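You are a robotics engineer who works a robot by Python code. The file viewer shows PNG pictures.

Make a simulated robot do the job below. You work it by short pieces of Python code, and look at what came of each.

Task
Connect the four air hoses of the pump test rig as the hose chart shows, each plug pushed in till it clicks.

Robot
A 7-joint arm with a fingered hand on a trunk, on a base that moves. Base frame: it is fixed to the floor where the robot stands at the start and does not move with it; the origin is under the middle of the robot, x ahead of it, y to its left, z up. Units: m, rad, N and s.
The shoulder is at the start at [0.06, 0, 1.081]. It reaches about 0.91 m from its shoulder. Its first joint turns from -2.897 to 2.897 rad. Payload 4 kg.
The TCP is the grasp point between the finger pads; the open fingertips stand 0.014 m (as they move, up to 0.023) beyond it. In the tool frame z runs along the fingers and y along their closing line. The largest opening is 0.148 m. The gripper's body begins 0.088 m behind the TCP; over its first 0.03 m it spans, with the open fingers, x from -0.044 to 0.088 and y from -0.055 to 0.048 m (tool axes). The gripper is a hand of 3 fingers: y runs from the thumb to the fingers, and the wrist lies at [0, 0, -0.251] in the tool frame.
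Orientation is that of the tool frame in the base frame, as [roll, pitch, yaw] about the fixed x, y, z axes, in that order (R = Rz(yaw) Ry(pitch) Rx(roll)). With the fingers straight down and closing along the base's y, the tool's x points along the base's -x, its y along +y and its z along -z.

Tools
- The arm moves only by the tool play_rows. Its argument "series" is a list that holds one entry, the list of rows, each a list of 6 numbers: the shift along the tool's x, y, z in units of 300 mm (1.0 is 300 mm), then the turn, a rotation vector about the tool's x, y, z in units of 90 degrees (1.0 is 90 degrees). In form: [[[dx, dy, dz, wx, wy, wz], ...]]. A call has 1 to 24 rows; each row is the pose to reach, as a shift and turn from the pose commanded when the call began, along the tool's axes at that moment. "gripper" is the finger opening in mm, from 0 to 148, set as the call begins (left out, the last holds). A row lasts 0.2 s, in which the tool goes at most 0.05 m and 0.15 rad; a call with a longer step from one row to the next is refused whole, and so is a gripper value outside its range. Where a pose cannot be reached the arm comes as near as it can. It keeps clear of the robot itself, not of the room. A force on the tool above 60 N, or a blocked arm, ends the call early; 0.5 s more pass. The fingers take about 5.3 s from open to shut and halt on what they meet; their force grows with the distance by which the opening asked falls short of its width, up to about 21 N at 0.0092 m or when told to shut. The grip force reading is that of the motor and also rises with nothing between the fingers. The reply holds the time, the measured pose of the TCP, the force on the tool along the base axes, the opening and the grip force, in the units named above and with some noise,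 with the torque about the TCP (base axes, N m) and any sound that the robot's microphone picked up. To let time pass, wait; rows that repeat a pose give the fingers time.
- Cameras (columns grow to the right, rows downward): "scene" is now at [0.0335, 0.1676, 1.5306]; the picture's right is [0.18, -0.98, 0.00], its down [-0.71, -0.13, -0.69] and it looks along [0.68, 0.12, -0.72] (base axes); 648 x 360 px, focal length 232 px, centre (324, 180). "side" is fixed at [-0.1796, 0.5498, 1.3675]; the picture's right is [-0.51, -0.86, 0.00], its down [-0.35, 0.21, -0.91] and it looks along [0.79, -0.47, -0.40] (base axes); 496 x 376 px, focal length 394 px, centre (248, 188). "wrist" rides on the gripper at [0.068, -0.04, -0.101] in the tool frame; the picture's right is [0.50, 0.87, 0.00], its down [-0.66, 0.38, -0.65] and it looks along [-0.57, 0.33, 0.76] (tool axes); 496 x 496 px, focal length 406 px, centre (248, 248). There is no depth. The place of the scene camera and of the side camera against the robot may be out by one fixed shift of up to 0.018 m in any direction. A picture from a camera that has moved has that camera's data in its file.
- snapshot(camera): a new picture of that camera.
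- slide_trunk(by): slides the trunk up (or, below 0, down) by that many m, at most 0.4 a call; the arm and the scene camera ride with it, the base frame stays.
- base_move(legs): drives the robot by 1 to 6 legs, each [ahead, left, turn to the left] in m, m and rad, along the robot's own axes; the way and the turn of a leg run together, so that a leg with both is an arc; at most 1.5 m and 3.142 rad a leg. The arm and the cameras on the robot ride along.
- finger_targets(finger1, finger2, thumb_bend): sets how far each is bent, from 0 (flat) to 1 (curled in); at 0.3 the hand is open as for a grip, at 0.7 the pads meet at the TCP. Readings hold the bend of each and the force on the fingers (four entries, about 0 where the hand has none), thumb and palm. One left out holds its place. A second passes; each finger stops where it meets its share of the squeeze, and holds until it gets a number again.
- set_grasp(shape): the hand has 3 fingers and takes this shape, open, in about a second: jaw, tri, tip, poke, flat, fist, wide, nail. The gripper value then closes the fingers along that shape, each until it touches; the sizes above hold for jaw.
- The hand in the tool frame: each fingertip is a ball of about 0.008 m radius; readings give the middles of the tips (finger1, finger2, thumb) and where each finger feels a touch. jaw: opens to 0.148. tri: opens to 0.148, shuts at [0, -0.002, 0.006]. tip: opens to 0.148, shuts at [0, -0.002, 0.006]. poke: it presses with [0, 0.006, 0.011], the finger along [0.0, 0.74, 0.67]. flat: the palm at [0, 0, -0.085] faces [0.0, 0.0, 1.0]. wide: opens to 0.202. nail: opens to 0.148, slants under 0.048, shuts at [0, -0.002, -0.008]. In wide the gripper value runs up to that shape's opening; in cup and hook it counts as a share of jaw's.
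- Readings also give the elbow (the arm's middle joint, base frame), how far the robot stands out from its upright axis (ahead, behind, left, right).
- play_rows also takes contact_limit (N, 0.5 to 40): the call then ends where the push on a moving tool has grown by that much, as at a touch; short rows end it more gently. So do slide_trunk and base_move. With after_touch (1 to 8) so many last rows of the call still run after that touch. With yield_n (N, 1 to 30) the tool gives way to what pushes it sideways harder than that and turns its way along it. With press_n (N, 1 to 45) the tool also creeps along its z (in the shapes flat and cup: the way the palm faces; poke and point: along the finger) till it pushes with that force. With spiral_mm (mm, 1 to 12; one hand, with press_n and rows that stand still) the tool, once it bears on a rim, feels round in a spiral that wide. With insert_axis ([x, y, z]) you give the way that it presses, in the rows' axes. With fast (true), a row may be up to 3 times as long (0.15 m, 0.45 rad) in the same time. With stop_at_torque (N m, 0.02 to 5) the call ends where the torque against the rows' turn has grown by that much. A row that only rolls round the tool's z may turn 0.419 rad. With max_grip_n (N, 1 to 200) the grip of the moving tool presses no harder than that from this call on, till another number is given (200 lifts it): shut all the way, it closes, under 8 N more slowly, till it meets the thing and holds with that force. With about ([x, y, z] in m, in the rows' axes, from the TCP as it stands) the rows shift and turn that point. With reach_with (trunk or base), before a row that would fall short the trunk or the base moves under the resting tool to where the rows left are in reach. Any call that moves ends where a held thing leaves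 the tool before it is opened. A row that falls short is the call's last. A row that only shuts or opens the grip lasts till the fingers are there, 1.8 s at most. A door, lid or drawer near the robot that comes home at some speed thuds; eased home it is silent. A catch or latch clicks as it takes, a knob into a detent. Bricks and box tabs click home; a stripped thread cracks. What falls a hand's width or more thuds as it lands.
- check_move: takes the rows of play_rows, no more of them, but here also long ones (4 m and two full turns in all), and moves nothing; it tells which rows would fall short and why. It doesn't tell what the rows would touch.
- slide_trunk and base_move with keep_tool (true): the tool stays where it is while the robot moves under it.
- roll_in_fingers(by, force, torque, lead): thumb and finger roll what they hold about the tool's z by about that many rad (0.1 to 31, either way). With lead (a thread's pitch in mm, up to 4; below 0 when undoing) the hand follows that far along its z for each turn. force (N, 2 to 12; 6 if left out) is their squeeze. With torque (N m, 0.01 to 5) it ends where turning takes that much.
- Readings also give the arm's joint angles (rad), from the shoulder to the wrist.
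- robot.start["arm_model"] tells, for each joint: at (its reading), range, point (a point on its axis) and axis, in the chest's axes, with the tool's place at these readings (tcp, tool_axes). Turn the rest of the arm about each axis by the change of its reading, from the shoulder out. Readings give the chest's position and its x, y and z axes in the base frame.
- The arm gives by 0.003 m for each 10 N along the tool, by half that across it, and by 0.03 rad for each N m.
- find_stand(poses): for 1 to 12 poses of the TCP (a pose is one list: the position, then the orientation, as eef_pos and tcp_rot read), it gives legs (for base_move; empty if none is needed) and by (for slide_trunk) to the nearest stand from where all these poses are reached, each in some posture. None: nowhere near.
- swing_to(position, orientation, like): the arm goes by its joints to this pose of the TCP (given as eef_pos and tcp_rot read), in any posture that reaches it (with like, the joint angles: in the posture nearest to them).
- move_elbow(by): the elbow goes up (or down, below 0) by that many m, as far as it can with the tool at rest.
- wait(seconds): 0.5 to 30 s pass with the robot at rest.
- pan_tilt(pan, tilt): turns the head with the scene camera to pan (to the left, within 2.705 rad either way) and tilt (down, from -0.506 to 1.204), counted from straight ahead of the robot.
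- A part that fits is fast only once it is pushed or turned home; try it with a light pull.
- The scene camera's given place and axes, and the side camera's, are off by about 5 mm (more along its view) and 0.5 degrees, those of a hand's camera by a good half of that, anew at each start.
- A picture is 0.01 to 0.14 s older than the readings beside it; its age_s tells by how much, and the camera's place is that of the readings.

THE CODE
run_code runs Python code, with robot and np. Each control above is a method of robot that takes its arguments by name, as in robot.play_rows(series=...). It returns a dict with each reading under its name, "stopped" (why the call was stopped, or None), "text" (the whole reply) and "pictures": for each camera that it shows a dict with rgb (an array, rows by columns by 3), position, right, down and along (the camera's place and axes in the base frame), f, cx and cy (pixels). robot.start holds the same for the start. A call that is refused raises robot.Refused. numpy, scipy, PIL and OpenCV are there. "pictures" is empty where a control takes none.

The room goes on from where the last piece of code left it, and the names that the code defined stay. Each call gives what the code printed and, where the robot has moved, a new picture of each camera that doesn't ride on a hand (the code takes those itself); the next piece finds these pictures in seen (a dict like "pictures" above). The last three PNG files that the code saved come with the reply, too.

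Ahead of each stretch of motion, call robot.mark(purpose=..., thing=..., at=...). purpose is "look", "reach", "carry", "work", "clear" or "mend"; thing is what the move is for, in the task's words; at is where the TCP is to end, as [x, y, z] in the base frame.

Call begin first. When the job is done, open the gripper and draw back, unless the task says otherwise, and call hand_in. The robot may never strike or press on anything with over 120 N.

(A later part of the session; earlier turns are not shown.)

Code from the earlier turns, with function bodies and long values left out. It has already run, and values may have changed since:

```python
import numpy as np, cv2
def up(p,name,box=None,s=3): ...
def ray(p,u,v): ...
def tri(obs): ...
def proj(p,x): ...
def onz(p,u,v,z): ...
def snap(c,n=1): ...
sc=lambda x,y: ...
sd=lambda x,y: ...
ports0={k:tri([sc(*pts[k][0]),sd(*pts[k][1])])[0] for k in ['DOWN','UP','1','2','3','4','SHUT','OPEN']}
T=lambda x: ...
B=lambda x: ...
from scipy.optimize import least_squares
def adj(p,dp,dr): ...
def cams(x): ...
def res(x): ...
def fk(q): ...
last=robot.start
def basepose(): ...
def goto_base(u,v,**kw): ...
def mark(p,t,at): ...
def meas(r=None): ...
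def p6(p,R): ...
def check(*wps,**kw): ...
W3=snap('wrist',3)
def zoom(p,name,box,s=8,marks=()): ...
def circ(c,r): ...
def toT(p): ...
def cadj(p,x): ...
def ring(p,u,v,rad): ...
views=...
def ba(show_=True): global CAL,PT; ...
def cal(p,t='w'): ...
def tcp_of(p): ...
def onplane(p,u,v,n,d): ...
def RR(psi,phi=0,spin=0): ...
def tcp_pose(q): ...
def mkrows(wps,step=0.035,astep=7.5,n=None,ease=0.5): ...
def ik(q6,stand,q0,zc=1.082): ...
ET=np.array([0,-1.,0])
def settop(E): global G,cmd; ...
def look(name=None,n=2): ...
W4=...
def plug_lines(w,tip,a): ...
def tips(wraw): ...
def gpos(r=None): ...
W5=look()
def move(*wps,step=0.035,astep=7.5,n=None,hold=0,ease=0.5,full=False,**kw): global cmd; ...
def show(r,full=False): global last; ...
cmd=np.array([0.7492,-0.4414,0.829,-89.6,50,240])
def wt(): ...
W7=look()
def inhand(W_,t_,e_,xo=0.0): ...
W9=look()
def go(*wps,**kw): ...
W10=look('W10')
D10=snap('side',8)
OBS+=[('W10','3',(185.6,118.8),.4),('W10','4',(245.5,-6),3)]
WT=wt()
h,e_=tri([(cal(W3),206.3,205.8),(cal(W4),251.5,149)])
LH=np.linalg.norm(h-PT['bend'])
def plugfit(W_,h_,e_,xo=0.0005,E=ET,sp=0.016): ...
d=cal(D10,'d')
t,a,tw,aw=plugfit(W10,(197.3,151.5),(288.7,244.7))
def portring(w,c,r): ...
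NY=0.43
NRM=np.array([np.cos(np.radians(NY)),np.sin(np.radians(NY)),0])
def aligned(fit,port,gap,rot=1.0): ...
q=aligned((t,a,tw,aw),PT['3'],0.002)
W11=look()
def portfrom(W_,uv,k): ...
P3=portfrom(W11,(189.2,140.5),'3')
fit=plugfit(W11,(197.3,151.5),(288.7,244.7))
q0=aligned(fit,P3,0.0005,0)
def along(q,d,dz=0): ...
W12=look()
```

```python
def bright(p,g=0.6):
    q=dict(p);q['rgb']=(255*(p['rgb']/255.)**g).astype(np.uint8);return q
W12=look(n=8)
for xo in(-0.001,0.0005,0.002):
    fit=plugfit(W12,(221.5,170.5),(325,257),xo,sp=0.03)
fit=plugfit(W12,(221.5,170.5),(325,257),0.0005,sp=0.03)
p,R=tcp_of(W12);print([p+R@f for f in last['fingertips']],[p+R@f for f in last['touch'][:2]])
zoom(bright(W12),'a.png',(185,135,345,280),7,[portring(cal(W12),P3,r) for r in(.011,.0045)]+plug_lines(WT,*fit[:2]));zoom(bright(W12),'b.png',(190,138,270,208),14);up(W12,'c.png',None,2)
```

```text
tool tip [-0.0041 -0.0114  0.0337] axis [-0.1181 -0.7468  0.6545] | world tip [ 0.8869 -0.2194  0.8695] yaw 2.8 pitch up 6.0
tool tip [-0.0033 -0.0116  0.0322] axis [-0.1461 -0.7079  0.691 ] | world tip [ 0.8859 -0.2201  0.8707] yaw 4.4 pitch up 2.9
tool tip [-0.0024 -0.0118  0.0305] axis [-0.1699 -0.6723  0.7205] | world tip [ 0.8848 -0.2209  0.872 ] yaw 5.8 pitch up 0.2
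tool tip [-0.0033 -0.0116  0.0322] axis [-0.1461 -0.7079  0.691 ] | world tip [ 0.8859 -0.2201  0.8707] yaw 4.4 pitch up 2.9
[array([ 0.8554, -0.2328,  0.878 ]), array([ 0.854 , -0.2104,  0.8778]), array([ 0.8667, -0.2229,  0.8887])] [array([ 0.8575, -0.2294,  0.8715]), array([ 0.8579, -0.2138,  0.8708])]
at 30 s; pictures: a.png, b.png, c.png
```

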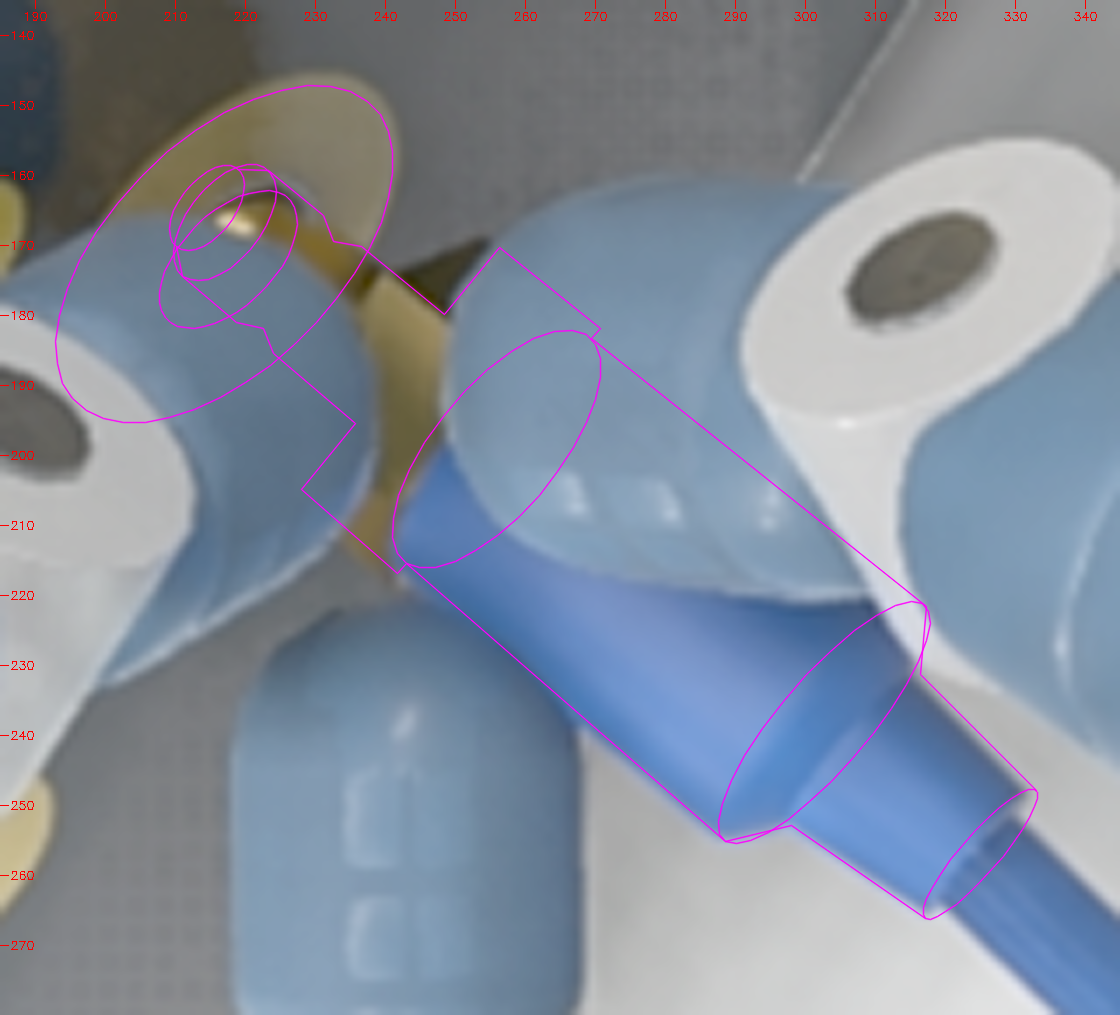

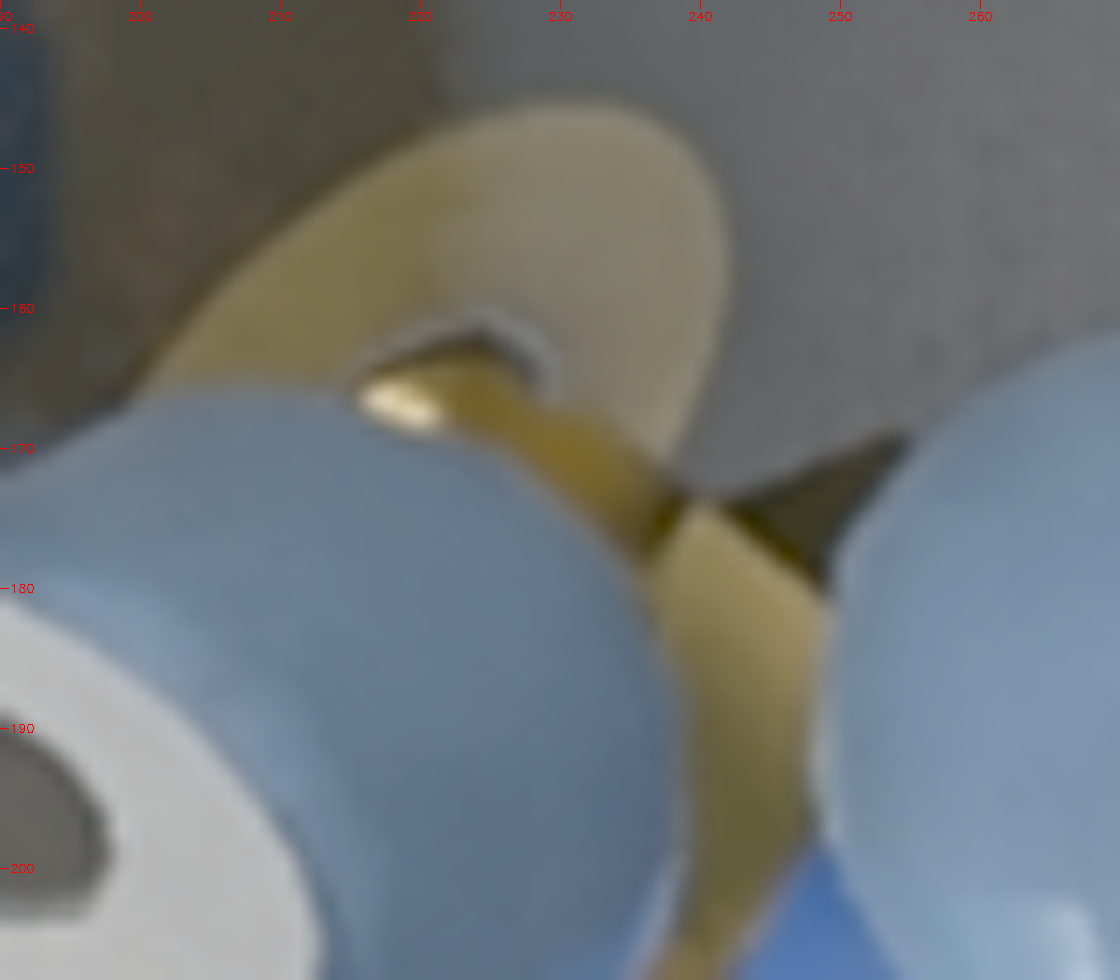

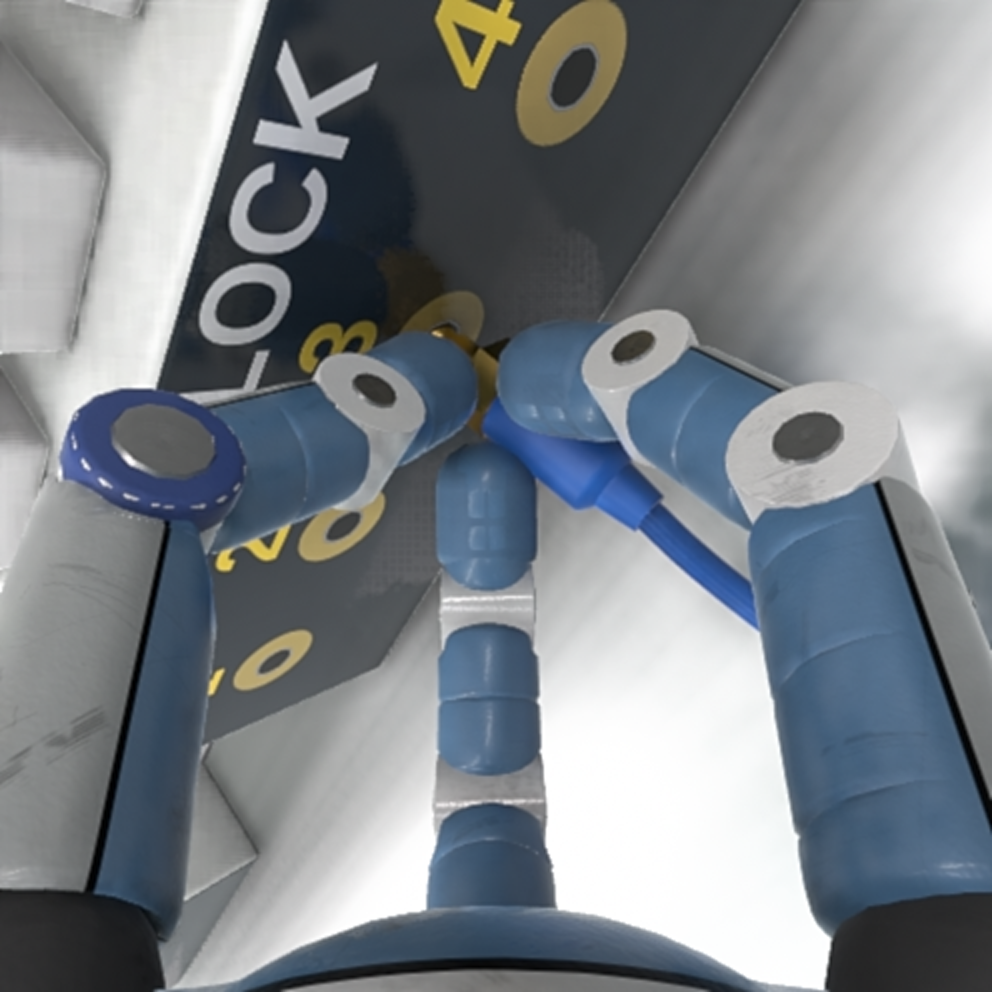

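```python
r=move(cmd+[0,0.0005,0.004,0,0,0],n=3,hold=2);print(T(r['mean force']),r['fingertips'])
W13=look(n=4);zoom(bright(W13),'a.png',(185,135,345,280),7,[portring(cal(W13),P3,r) for r in(.011,.0045)]+plug_lines(WT,*fit[:2]))
```

```text
t 30.6 | G [ 0.8526 -0.2213  0.8759] roterr [-0.  -0.2  0. ] | F [-3.  -0.3  0.4] M [0.06 0.05 0.02] | w 0.0054 6.1 [5.8, 6.2, 0.0, 0.0, 0.1] | q [-2.7  -1.08 -2.09  1.86 -2.18  0.95 -1.3 ]
    mean force: [-2.7, -0.99, 0.02]
    touch: [[0.0082, 0.0067, 0.011], [-0.0063, 0.0073, 0.0112], -]
[-2.867  0.225  0.02 ] [[0.0122, 0.0045, 0.0063], [-0.0111, 0.0049, 0.0026], [0.0009, -0.0119, 0.006]]
at 31 s; pictures: scene, side, a.png
```

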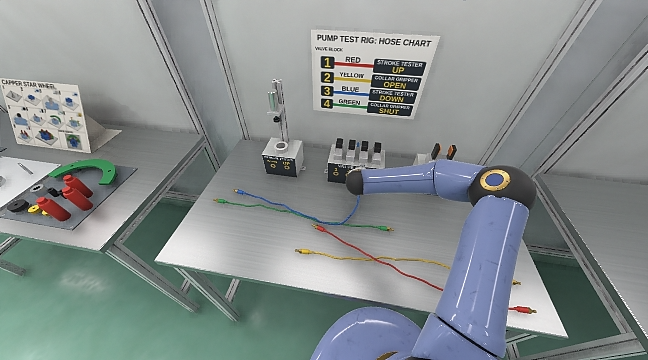

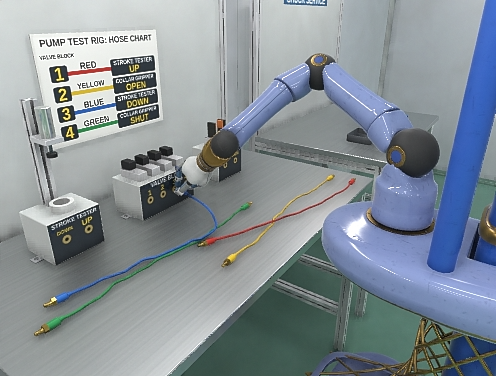

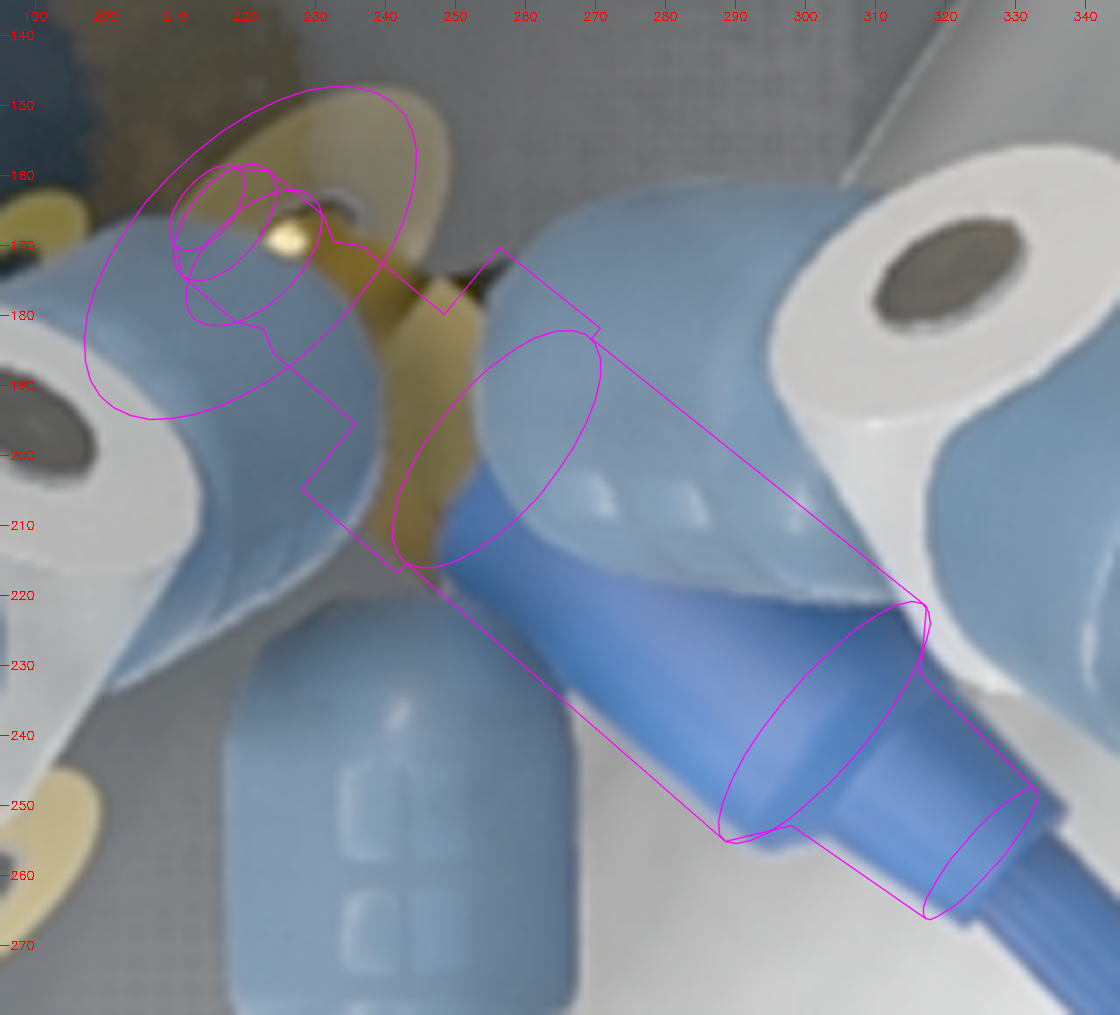

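```python
from scipy.ndimage import map_coordinates
def ringfit(W_,keys,dbg=False):
    w=cal(W_);im=W_['rgb'].astype(float);g=im[...,0]-im[...,2]
    x=np.zeros(3)
    for it,half in enumerate([0.004,0.002,0.0012]):
        ww=dict(w);ww['position']=w['position']+x;E=[]
        for k in keys:
            for th in np.linspace(0,2*np.pi,48,endpoint=False):
                dv=np.array([0,np.cos(th),np.sin(th)]);rs=0.011+np.linspace(-half,half,41)
                uv=np.array([proj(ww,PT[k]+dv*r) for r in rs])
                if uv.min()<2 or uv.max()>494:continue
                v=map_coordinates(g,[uv[:,1]-.5,uv[:,0]-.5],order=1);rgbo=im[int(uv[-1,1]),int(uv[-1,0])]
                if v[:4].mean()<15 or abs(v[-4:].mean()+5)>12 or rgbo.mean()>110:continue
                mid=(v[:4].mean()+v[-4:].mean())/2;i=np.argmax(v<mid)
                if i==0:continue
                f=(v[i-1]-mid)/(v[i-1]-v[i]);E.append((k,uv[i-1]+f*(uv[i]-uv[i-1])))
        def res(x):
            ww=dict(w);ww['position']=w['position']+x
            return np.r_[[(np.linalg.norm(onplane(ww,*uv,NRM,NRM@PT[k])-PT[k])-0.011)/0.0003 for k,uv in E],x/0.001]
        o=least_squares(res,x,loss='soft_l1',x_scale=1e-3);x=o.x
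    print('ringfit shift',x,len(E),np.std(o.fun).round(2))
    w['position']=w['position']+x;return w,x
zoom(W13,'b.png',(80,0,340,360),3)
for W_ in (W10,W11,W12,W13):
    for ks in (['3'],['4'],['1','2'],['1','2','3','4']):ringfit(W_,ks)
```

```text
ringfit shift [-0.0001  0.0001  0.0001] 48 0.11
ringfit shift [0.0003 0.0001 0.0003] 20 0.1
ringfit shift [-0.0002  0.0005  0.0006] 6 0.26
ringfit shift [-0.0004 -0.0001  0.0005] 71 0.47
ringfit shift [ 0.0004 -0.0002 -0.0014] 40 0.3
ringfit shift [ 0.0004 -0.0002 -0.0008] 27 0.25
ringfit shift [ 0.0001 -0.0001 -0.0008] 14 0.35
ringfit shift [ 0.0002 -0.0003 -0.0009] 77 0.65
ringfit shift [-0.0005 -0.0002 -0.0005] 16 0.17
ringfit shift [ 0.0002  0.0001 -0.0006] 39 0.15
ringfit shift [-0.0004  0.0006 -0.0007] 47 0.31
ringfit shift [-0.0007 -0.0001  0.    ] 96 0.68
ringfit shift [0.0009 0.     0.0005] 16 0.24
ringfit shift [0.0017 0.0004 0.0003] 43 0.29
ringfit shift [0.0012 0.001  0.0001] 48 0.31
ringfit shift [0.0008 0.0001 0.0009] 101 0.7
at 31 s; pictures: b.png
```

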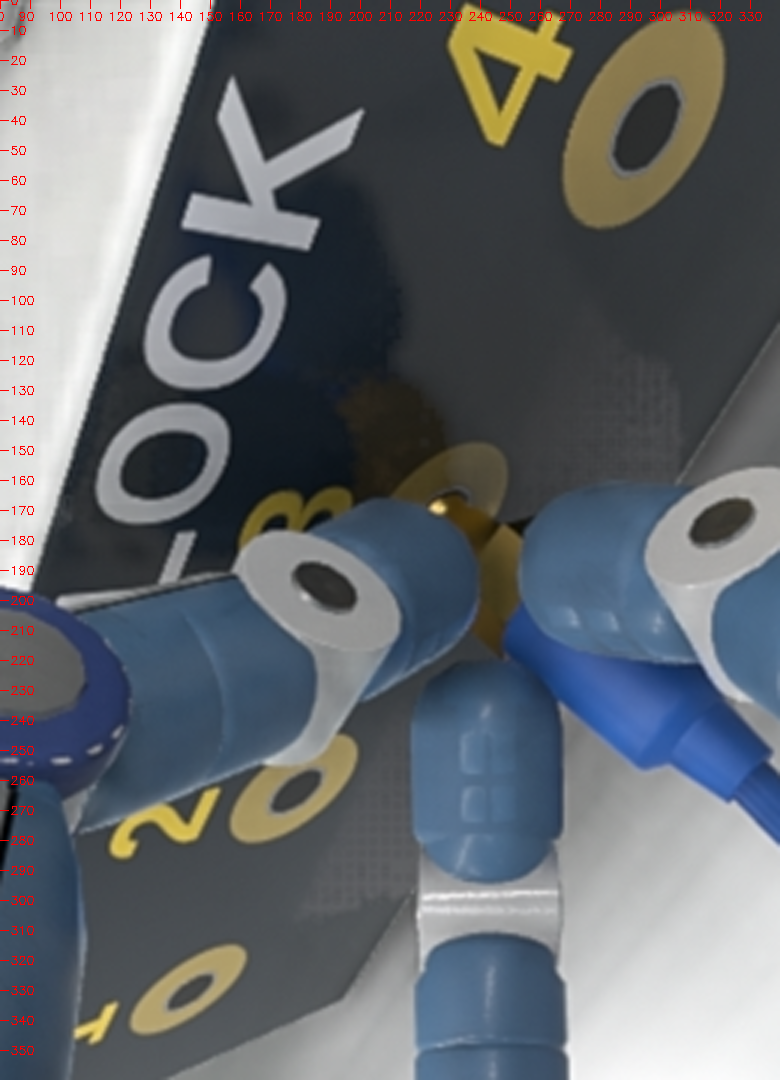

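```python
views['W12']=('w',toT(W12));views['W13']=('w',toT(W13));views['W11']=('w',toT(W11))
import io,contextlib
def quiet(f,*a,**k):
    with contextlib.redirect_stdout(io.StringIO()):return f(*a,**k)
def addrings(name,W_,keys):
    global OBS
    views[name]=('w',toT(W_));OBS=[o for o in OBS if not(o[0]==name and o[1] in keys)]
    for k,s in keys.items():
        w,x=quiet(ringfit,W_,[k]);OBS.append((name,k,proj(w,PT[k]),s))
addrings('W10',W10,{'3':.3,'4':.7});addrings('W11',W11,{'3':.3,'4':.5});addrings('W12',W12,{'4':.3,'1':.3,'2':.5,'3':1});addrings('W13',W13,{'4':.3,'1':.3,'2':.5,'3':1})
def ba(show_=True):
    global CAL,PT,VX,WT
    nm=sorted({o[1] for o in OBS});vn=list(views);X0=np.array([PT[k] if k in PT else tri([(views[o[0]][1],*o[2]) for o in OBS if o[1]==k])[0] for k in nm])
    ix={'w':0,'s':6,'d':12};ip=[nm.index(k) for k in ports0];n0=18+6*len(vn)
    def res(x):
        X=x[n0:].reshape(-1,3);V={n:cadj(views[n][1],x[ix[views[n][0]]:ix[views[n][0]]+6]+x[18+6*i:24+6*i]) for i,n in enumerate(vn)}
        r=[(proj(V[n],X[nm.index(k)])-np.array(uv))/s for n,k,uv,s in OBS];P=X[ip]
        ln=P[:,0]-np.polyval(np.polyfit(P[:,1],P[:,0],1),P[:,1])
        return np.r_[np.ravel(r),(P[:,2]-P[:,2].mean())/.0001,ln/.0002,(-np.diff(P[:,1])[[0,2,3,4,6]]-[.06,.05,.05,.05,.06])/.0001,x[:18]/np.repeat([.003,.005,.01,.008,.01,.008],3),x[18:n0]/np.tile(np.repeat([.0007,.0012],3),len(vn))]
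    o=least_squares(res,np.r_[np.zeros(n0),X0.ravel()],x_scale=1e-3);sg=np.sqrt(np.diag(np.linalg.inv(o.jac.T@o.jac)))
    CAL={t:o.x[i:i+6] for t,i in ix.items()};PT=dict(zip(nm,o.x[n0:].reshape(-1,3)));VX={n:o.x[18+6*i:24+6*i] for i,n in enumerate(vn)};WT=wt()
    print('cost',o.cost,len(o.fun)-len(o.x),CAL['w'],sg[:6])
    if show_:print({k:PT[k] for k in PT})
ba()
def fitsil(w,feats,tip0,a0,prior=None):
    # feats: (s0,r0,s1,r1,side,(u,v)) silhouette points ; or ('c',s,(u,v)) axis points ; ('r',s,r,(u,v)) points on a rim
    def ax(x):return np.array([np.cos(x[3])*np.cos(x[4]),np.sin(x[3])*np.cos(x[4]),np.sin(x[4])])
    def res(x):
        tip=x[:3];a=ax(x);r=[]
        for f in feats:
            if f[0]=='c':r+=list(proj(w,tip-a*f[1]/1000)-f[2])
            elif f[0]=='r':
                c=tip-a*f[1]/1000;P=onplane(w,*f[3],a,a@c);r.append((np.linalg.norm(P-c)*1000-f[2])*2)
            elif f[0]=='s':
                o,d=ray(w,*f[2]);n=np.cross(a,d);n/=np.linalg.norm(n);r.append((abs((tip-o)@n)*1000-f[1])*3)
        return np.r_[np.array(r)/.5,prior(tip,a) if prior else []]
    o=least_squares(res,np.r_[tip0,np.arctan2(a0[1],a0[0]),np.arcsin(a0[2])],x_scale=[1e-3]*3+[.02]*2)
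    print('tip',o.x[:3],'yaw,pitch',np.degrees(o.x[3:]).round(1),'res',o.fun.round(1));return o.x[:3],ax(o.x)
w=cadj(toT(W13),CAL['w']+VX['W13'])
feats=[('c',56,(330,258.7)),('s',7.5,(250,218)),('s',7.5,(288,253)),('r',23,7.5,(253.5,201)),('r',23,7.5,(248,212)),('r',46,7.5,(305,232)),('s',3.7,(238,170.5)),('s',4,(337.5,250.5)),('s',4,(322.5,267))]
ft=fitsil(w,feats,PT['3']+[.004,0,0],[1,0,0],lambda t,a:(t-a*.003-PT['3'])[1:]/.0007)
zoom(bright(W13),'a.png',(185,135,345,280),7,[portring(w,PT['3'],r) for r in(.011,.0045)]+plug_lines(w,*ft))
```

```text
cost 18.73407586898618 122 [ 0.0009  0.0006 -0.0043 -0.0053  0.0002  0.0035] [0.0007 0.0007 0.0012 0.0015 0.0015 0.0019]
{'1': array([ 0.8811, -0.1212,  0.8728]), '2': array([ 0.8812, -0.1712,  0.8728]), '3': array([ 0.8814, -0.2212,  0.8727]), '4': array([ 0.8815, -0.2712,  0.8727]), 'CGbl': array([ 0.8833, -0.4383,  0.82  ]), 'CGbr': array([ 0.8829, -0.5738,  0.8201]), 'DOWN': array([0.8803, 0.1443, 0.8728]), 'OPEN': array([ 0.8825, -0.5365,  0.8728]), 'SHUT': array([ 0.8822, -0.4765,  0.8727]), 'UP': array([0.8804, 0.0843, 0.8728]), 'bend': array([ 0.7485, -0.4278,  0.8293]), 'btip': array([ 0.7494, -0.4837,  0.8275]), 'gtip': array([ 0.6866, -0.3557,  0.8265])}
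tip [ 0.8849 -0.219   0.8694] yaw,pitch [ 7.4 -2.8] res [ 2.3  1.7 -2.   0.7 -3.6 -0.4  0.8 -1.5 -2.7 -2.2  2.6 -4.6]
at 31 s; pictures: a.png
```

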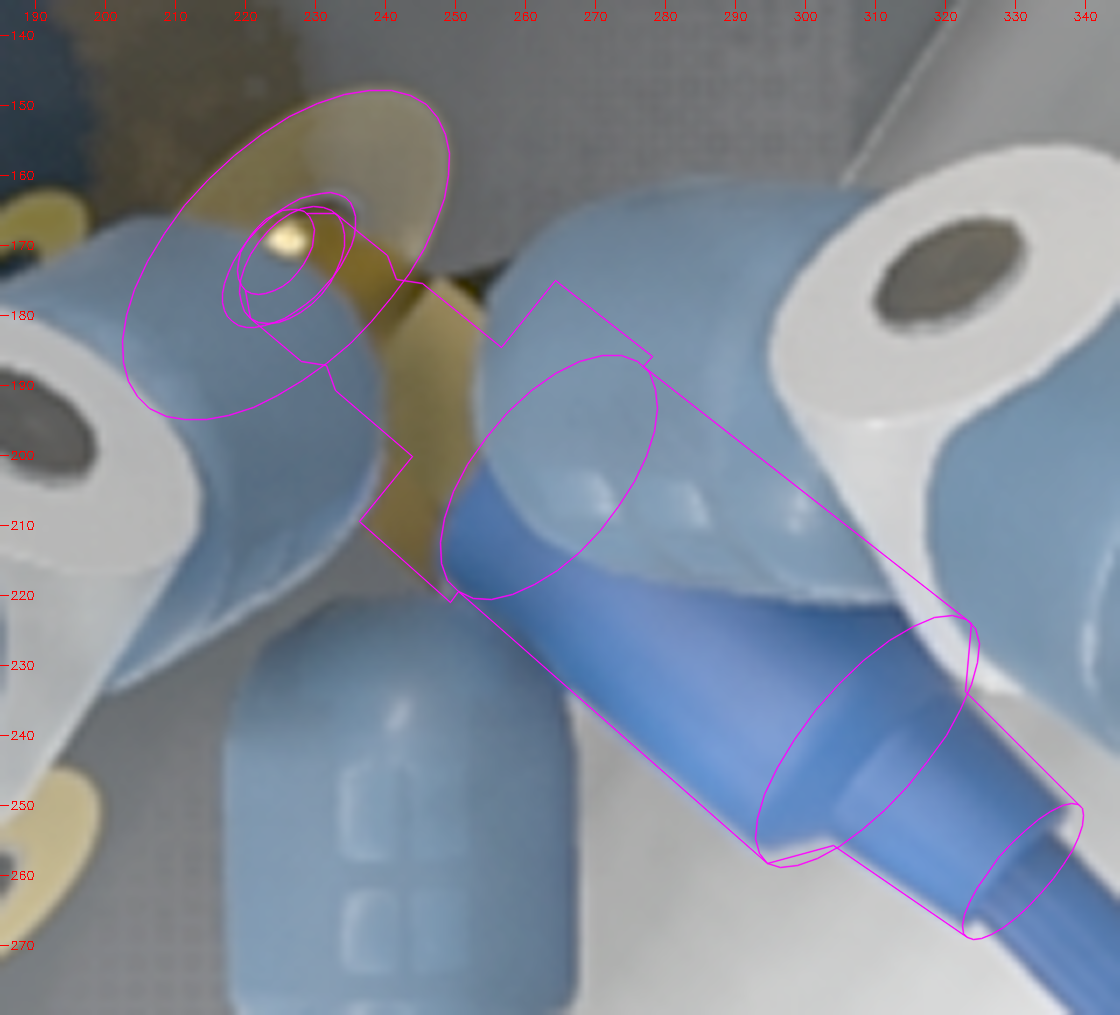

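```python
DIM=dict(rn=3.7,sg=7.5,rg=3.0,s1=23,rb=7.5,s2=46,s3=48,r3=4.8,r4=4.0)
def axv(x):return np.array([np.cos(x[0])*np.cos(x[1]),np.sin(x[0])*np.cos(x[1]),np.sin(x[1])])
def curves(w,tip,a,d):
    # returns sample points (px), normals (px), kind
    out=[]
    def sil(s,r,sg):
        c=tip-a*s/1000;v=w['position']-c;v=v-a*(v@a);L=np.linalg.norm(v);m=v/L;n=np.cross(a,m);k=r/1000/L
        return c+r/1000*(m*k+sg*n*np.sqrt(1-k*k))
    for s0,r0,s1,r1,N,kind in [(2.5,d['rn'],5,d['rn'],3,'b'),(9.5,d['rn'],12,d['rn'],3,'b'),(d['s1']+2,d['rb'],d['s2']-1,d['rb'],12,'c'),(d['s3']+3,d['r3']+(d['r4']-d['r3'])*3/8,55.5,d['r4'],4,'c')]:
        for sg in(1,-1):
            A=proj(w,sil(s0,r0,sg));Bq=proj(w,sil(s1,r1,sg));t=(Bq-A)/np.linalg.norm(Bq-A);n=np.array([-t[1],t[0]]);n*=np.sign(n@(A-proj(w,tip-a*s0/1000)))
            for f in np.linspace(0,1,N):out.append((A+f*(Bq-A),n,kind))
    for s,r,a0,a1,N,kind in [(d['s1'],d['rb'],-75,75,12,'f'),(56,d['r4'],-70,70,8,'e'),(d.get('s0',0.6),d.get('r0',3.1),-60,60,7,'t')]:
        c=tip-a*s/1000;v=w['position']-c;v=v-a*(v@a);m=v/np.linalg.norm(v);n=np.cross(a,m)
        for th in np.radians(np.linspace(a0,a1,N)):
            P=lambda th:c+r/1000*(m*np.cos(th)+n*np.sin(th));A=proj(w,P(th));t=proj(w,P(th+.01))-A;t/=np.linalg.norm(t);nn=np.array([-t[1],t[0]])
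            nn*=np.sign(nn@(proj(w,P(th)+a*.001)-A))*(-1 if kind=='e' else 1);out.append((A,nn,kind))
    return out
def iscol(c,col):
    r,g,b=c/(c.sum()+1e-6)
    return {'blue':b>0.5 and b-g>0.19,'green':g>0.45 and g>b+.1 and g>r+.15,'red':r>0.52 and g<0.3,'yellow':b<0.23 and r>.37 and g>.33,'brass':b<0.27 and r>b+.1}[col]
def isfing(c):
    r,g,b=c/(c.sum()+1e-6);return 0.39<b<0.5 and 0.15<r<0.27
def edges(W_,w,tip,a,col,d,half,occ=()):
    im=W_['rgb'].astype(float);E={};ts=np.arange(-half-2,half+2.01,.25)
    for i,(A,n,kind) in enumerate(curves(w,tip,a,d)):
        if any(np.linalg.norm(A-c)<r for c,r in occ):continue
        uv=A+ts[:,None]*n;v=np.stack([map_coordinates(im[...,c],[uv[:,1]-.5,uv[:,0]-.5],order=1,mode='nearest') for c in range(3)],1)
        gr=v[4:]-v[:-4];g=np.linalg.norm(gr,axis=1) if kind!='e' else -gr.sum(1)
        best=None
        for j in range(6,len(g)-6):
            if g[j]>=g[j-1] and g[j]>=g[j+1] and g[j]>5 and iscol(v[j+2-7],'brass' if kind in'bt' else col):
                if kind in'c' and iscol(v[j+2+8],col) and col!='blue':continue
                if kind=='f' and not iscol(v[j+2+8],'brass'):continue
                if best is None or g[j]>g[best]:best=j
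        if best is not None:E[i]=uv[best+2]
    return E
def occl(W_,which):
    return [(proj(WT,np.array(W_['r']['fingertips'][i]))+[2,-3],29) for i in which]
def autofit(W_,w,tip,a,col,occ=(),prior=None,d=None,halves=(4,3,2,1.5)):
    d=d or DIM;x=np.r_[tip,np.arctan2(a[1],a[0]),np.arcsin(a[2]/np.linalg.norm(a))]
    for h in halves:
        E=edges(W_,w,x[:3],axv(x[3:]),col,d,h,occ)
        def res(x):
            C=curves(w,x[:3],axv(x[3:]),d);return np.r_[[(C[i][0]-e)@C[i][1]/.5 for i,e in E.items()],prior(x[:3],axv(x[3:])) if prior else []]
        o=least_squares(res,x,x_scale=[1e-3]*3+[.02]*2,loss='soft_l1');x=o.x
    sg=np.sqrt(np.diag(np.linalg.pinv(o.jac.T@o.jac)))
    print('tip',x[:3],'yaw,pitch',np.degrees(x[3:]).round(1),'n',len(E),'rms px',(np.sqrt(np.mean(o.fun**2))*.5).round(2),'sd',(sg[:3]*1000).round(1),np.degrees(sg[3:]).round(1))
    return x[:3],axv(x[3:]),E
a0=axv([np.radians(-89.6),0]);flat=lambda t,a:[(t[2]-.8277)/.0007,a[2]/.008]
sets=[]
for W_,tp,oc in [(W3,PT['btip'],()),(W4,PT['btip'],occl(W4,[0])),(W5,PT['btip'],()),(W7,PT['btip']+[0,-.002,0],())]:
    w=cal(W_);t_,a_,E=autofit(W_,w,tp,a0,'blue',oc,flat,halves=(5,4,3,2.5));sets.append((W_,w,t_,a_,E))
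ks=['rn','s1','rb','r3','r4','s0'];DIM['s0']=0.6
def res(x):
    d=dict(DIM);d.update(zip(ks,x[:len(ks)]));r=[]
    for j,(W_,w,t_,a_,E) in enumerate(sets):
        y=x[len(ks)+5*j:len(ks)+5*j+5];C=curves(w,y[:3],axv(y[3:]),d);r+=[(C[i][0]-e)@C[i][1]/.5 for i,e in E.items()]+flat(y[:3],axv(y[3:]))
    return r
x0=np.r_[[DIM[k] for k in ks],np.ravel([np.r_[s[2],np.arctan2(s[3][1],s[3][0]),0] for s in sets])]
o=least_squares(res,x0,x_scale=[1]*len(ks)+([1e-3]*3+[.02]*2)*len(sets),loss='soft_l1');DIM.update(zip(ks,o.x[:len(ks)]));print(DIM,np.std(o.fun)*.5)
w=cadj(toT(W11),CAL['w']+VX['W11']);f11=autofit(W11,w,np.array([0.878,-0.221,0.874]),np.array([1.,0,0]),'blue',occl(W11,[0,2]),halves=(5,4,3,2))
zoom(bright(W11),'b.png',(165,115,315,265),7,plug_lines(w,*f11[:2])+list(f11[2].values()))
w=cadj(toT(W13),CAL['w']+VX['W13']);inhole=lambda k:(lambda t,a:(t-a*.004-PT[k])[1:]/.0005)
t0=PT['3']+[.006,0,0];o_,d_=ray(w,330,258.7);b_=(t0-o_)@d_;e0=o_+d_*(b_-np.sqrt(.056**2-np.sum((t0-o_)**2)+b_**2));print((t0-e0)/.056)
f13=autofit(W13,w,t0,(t0-e0)/.056,'blue',occl(W13,[0,2])+[((300,200),22)],inhole('3'))
zoom(bright(W13),'a.png',(185,135,345,280),7,[portring(w,PT['3'],r) for r in(.011,.0045)]+plug_lines(w,*f13[:2])+list(f13[2].values()))
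```

```text
tip [ 0.7499 -0.4839  0.8273] yaw,pitch [-89.5   0.1] n 64 rms px 0.72 sd [0.1 0.3 0.5] [0.2 0.4]
tip [ 0.7509 -0.4853  0.8269] yaw,pitch [-89.6   0.1] n 48 rms px 0.75 sd [0.3 0.3 0.5] [0.3 0.4]
tip [ 0.7511 -0.4864  0.8249] yaw,pitch [-91.1   2. ] n 64 rms px 0.71 sd [0.2 0.3 0.3] [0.3 0.5]
tip [ 0.752  -0.4896  0.8252] yaw,pitch [-90.9   2. ] n 65 rms px 0.72 sd [0.2 0.3 0.3] [0.3 0.5]
{'rn': np.float64(3.775009629904001), 'sg': 7.5, 'rg': 3.0, 's1': np.float64(24.22810185098752), 'rb': np.float64(7.390799699487961), 's2': 46, 's3': 48, 'r3': np.float64(4.884749103074402), 'r4': np.float64(3.940437823828862), 's0': np.float64(1.0266546588825334)} 0.4730355788676928
tip [ 0.8772 -0.2217  0.8747] yaw,pitch [ 1.5 -2.3] n 40 rms px 0.55 sd [0.4 0.3 0.4] [0.3 0.5]
[ 0.9803 -0.0126  0.197 ]
tip [ 0.8867 -0.2221  0.875 ] yaw,pitch [1.  8.4] n 38 rms px 0.57 sd [0.2 0.2 0.3] [0.4 0.7]
at 31 s; pictures: b.png, a.png
```

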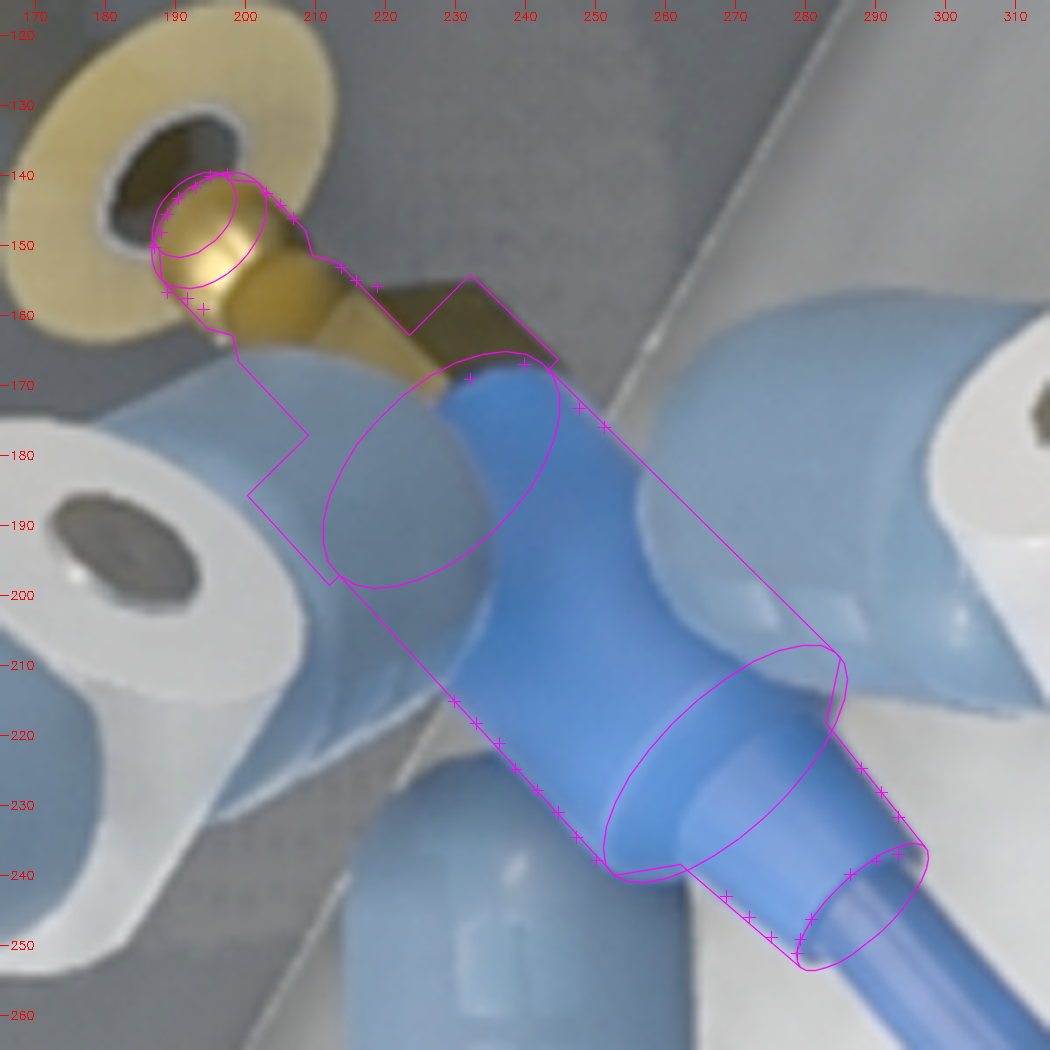

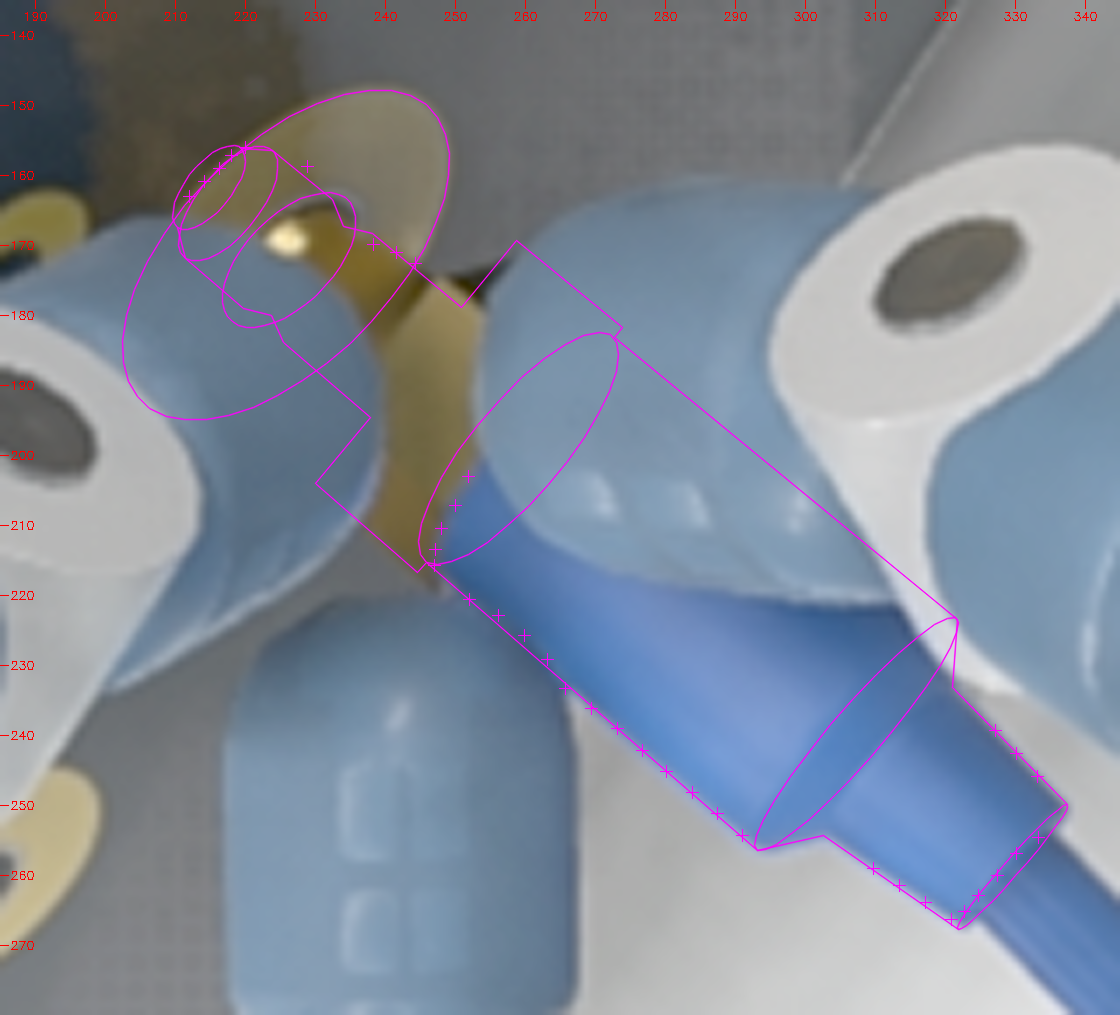

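```python
PROF=np.array([(0.3,2.7),(2,3.75),(6,3.75),(7.5,3.),(9,3.75),(16,3.75),(16,8.2),(24.2,8.2),(24.2,7.4),(46,7.4),(48,4.9),(56,3.95)])/1000
for W_,n_ in((W12,'W12'),(W13,'W13')):
    w=cadj(toT(W_),CAL['w']+VX[n_]);oc=occl(W_,[0,2])+[((300,200),22),(proj(w,PT['3'])+[-8,-8],18)]
    for pr in (inhole('3'),None):
        f13=autofit(W_,w,PT['3']+[.004,0,0],axv(np.radians([4,5])),'blue',oc,pr,halves=(6,5,4,3,2))
f13=autofit(W_,w,f13[0],f13[1],'blue',oc,inhole('3'))
zoom(bright(W13),'a.png',(185,135,345,280),7,[portring(w,PT['3'],r) for r in(.011,.0045)]+plug_lines(w,*f13[:2])+list(f13[2].values()))
zoom(bright(W12,.45),'b.png',(255,0,320,78),12)
```

```text
tip [ 0.8868 -0.222   0.8746] yaw,pitch [ 0.6 10.3] n 31 rms px 0.91 sd [0.5 0.6 1.1] [1.9 3.2]
tip [ 0.8863 -0.2239  0.8784] yaw,pitch [-4.  18.3] n 33 rms px 0.91 sd [0.8 1.3 2.4] [2.2 3.7]
tip [ 0.8866 -0.2217  0.8743] yaw,pitch [1.7 7.1] n 31 rms px 0.7 sd [0.3 0.5 0.9] [1.1 2.1]
tip [ 0.8867 -0.2226  0.876 ] yaw,pitch [ 0.1 10.1] n 31 rms px 0.64 sd [0.2 0.6 1. ] [1.2 2.1]
tip [ 0.8864 -0.2216  0.874 ] yaw,pitch [2.3 6. ] n 31 rms px 0.55 sd [0.3 0.4 0.8] [1.  1.9]
at 31 s; pictures: a.png, b.png
```

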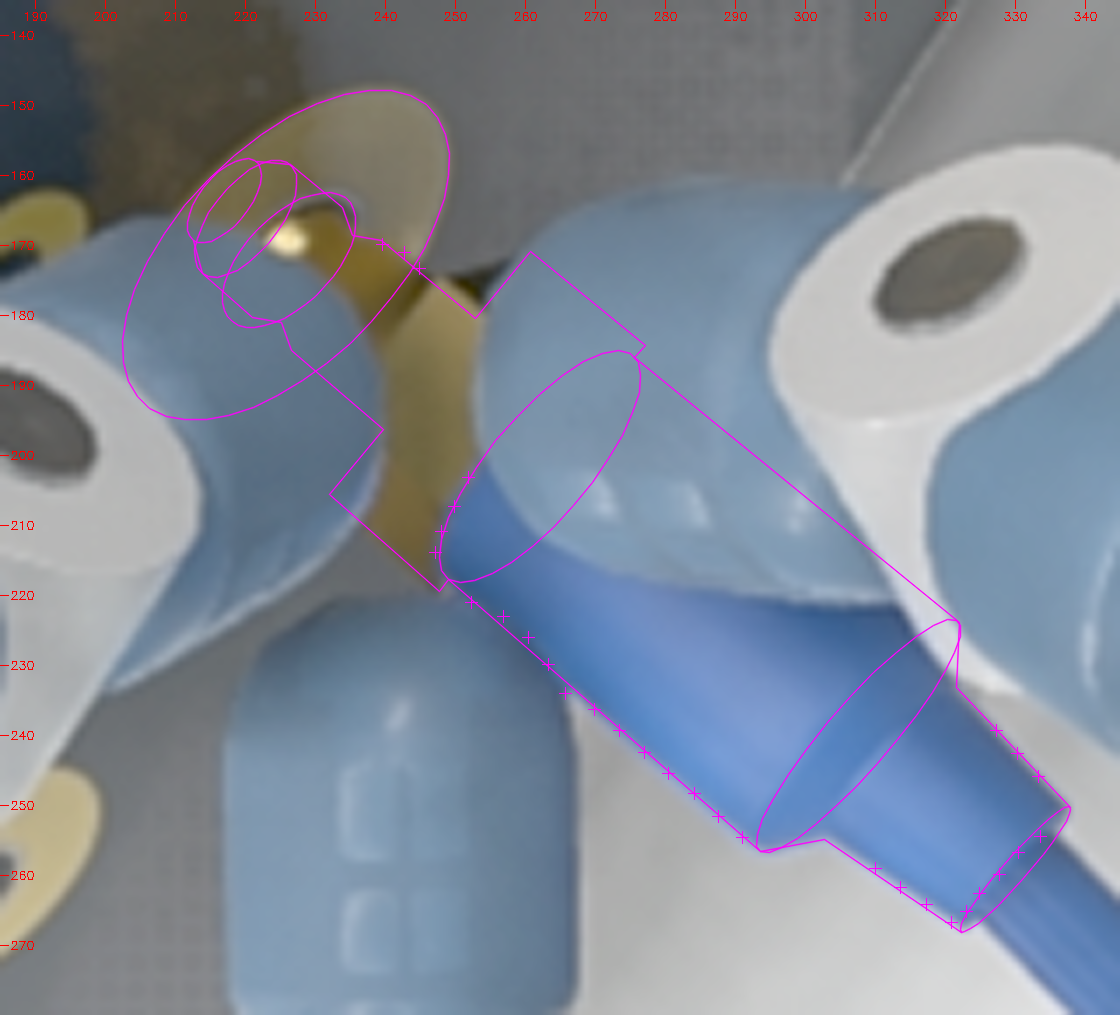

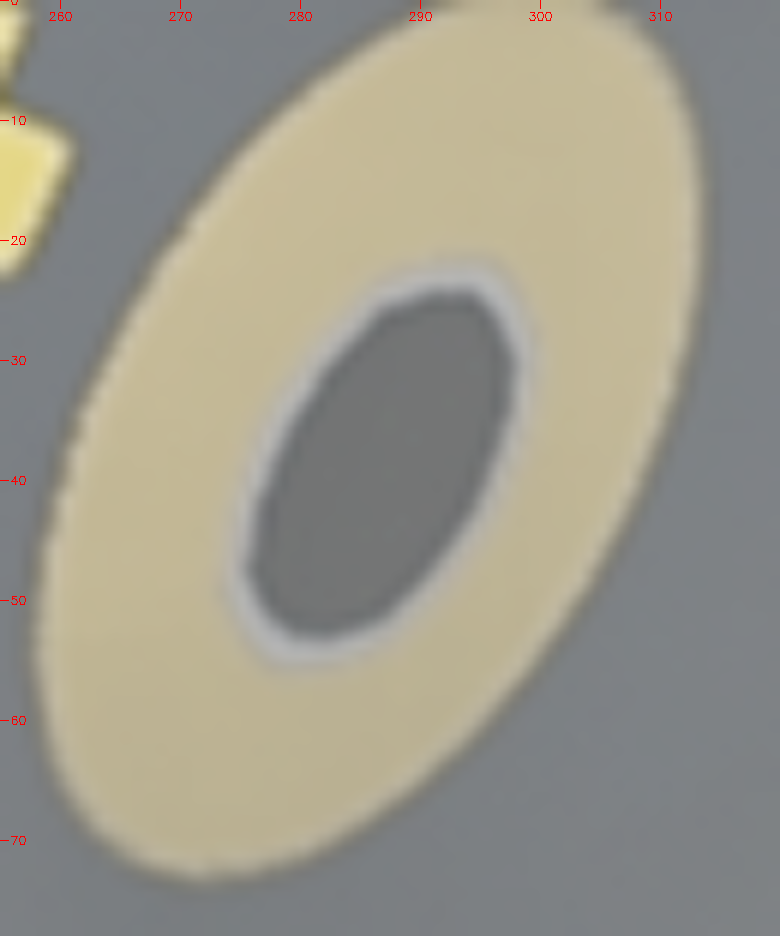

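```python
def state(k,col,others,top=2,name='a.png',init=None,extra=()):
    global fs,Wl,wl
    Wl=look(n=4);wl,_=quiet(ringfit,Wl,[k]+others)
    oc=occl(Wl,[0,2])+[(proj(wl,PT[k]+NRM*.004),18)]+list(extra)
    init=init or fs
    fs=autofit(Wl,wl,init[0],init[1],col,oc,inhole(k),halves=(7,6,5,4,3,2));print('depth mm',((fs[0]-PT[k])@NRM*1000).round(1))
    zoom(bright(Wl),name,(150,125,346,290),6,[portring(wl,PT[k],r) for r in(.011,)]+plug_lines(wl,*fs[:2])+list(fs[2].values()))
fs=f13
r=move(cmd+[0.002,0.0008,0.003,0,0,0],n=3,hold=2);print(T(r['mean force']),r['fingertips'])
state('3','blue',['1','2','4'],extra=[((300,200),22)])
```

```text
t 31.7 | G [ 0.8569 -0.2208  0.8795] roterr [-0.  -0.2 -0.2] | F [-1.2 -2.2  0.9] M [-0.01  0.   -0.06] | w 0.0052 2.0 [3.8, 0.1, 0.1, 0.0, 0.0] | q [-2.7  -1.07 -2.09  1.85 -2.17  0.94 -1.31]
   STOP stopped in row 5: the held thing left the tool; the commanded pose is now the measured one
    mean force: [0.31, -2.84, 0.21]
    touch: [[0.0053, 0.0074, 0.0116], -, -]
[-0.9015 -2.7109  0.21  ] [[0.0089, 0.0051, 0.005], [-0.0028, 0.0007, -0.0004], [0.0009, -0.0119, 0.006]]
tip [ 0.8813 -0.2226  0.876 ] yaw,pitch [-39.1  53. ] n 13 rms px 1.03 sd [9.8 0.6 0.5] [15.7  8.4]
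depth mm -0.2
at 32 s; pictures: scene, side, a.png
```

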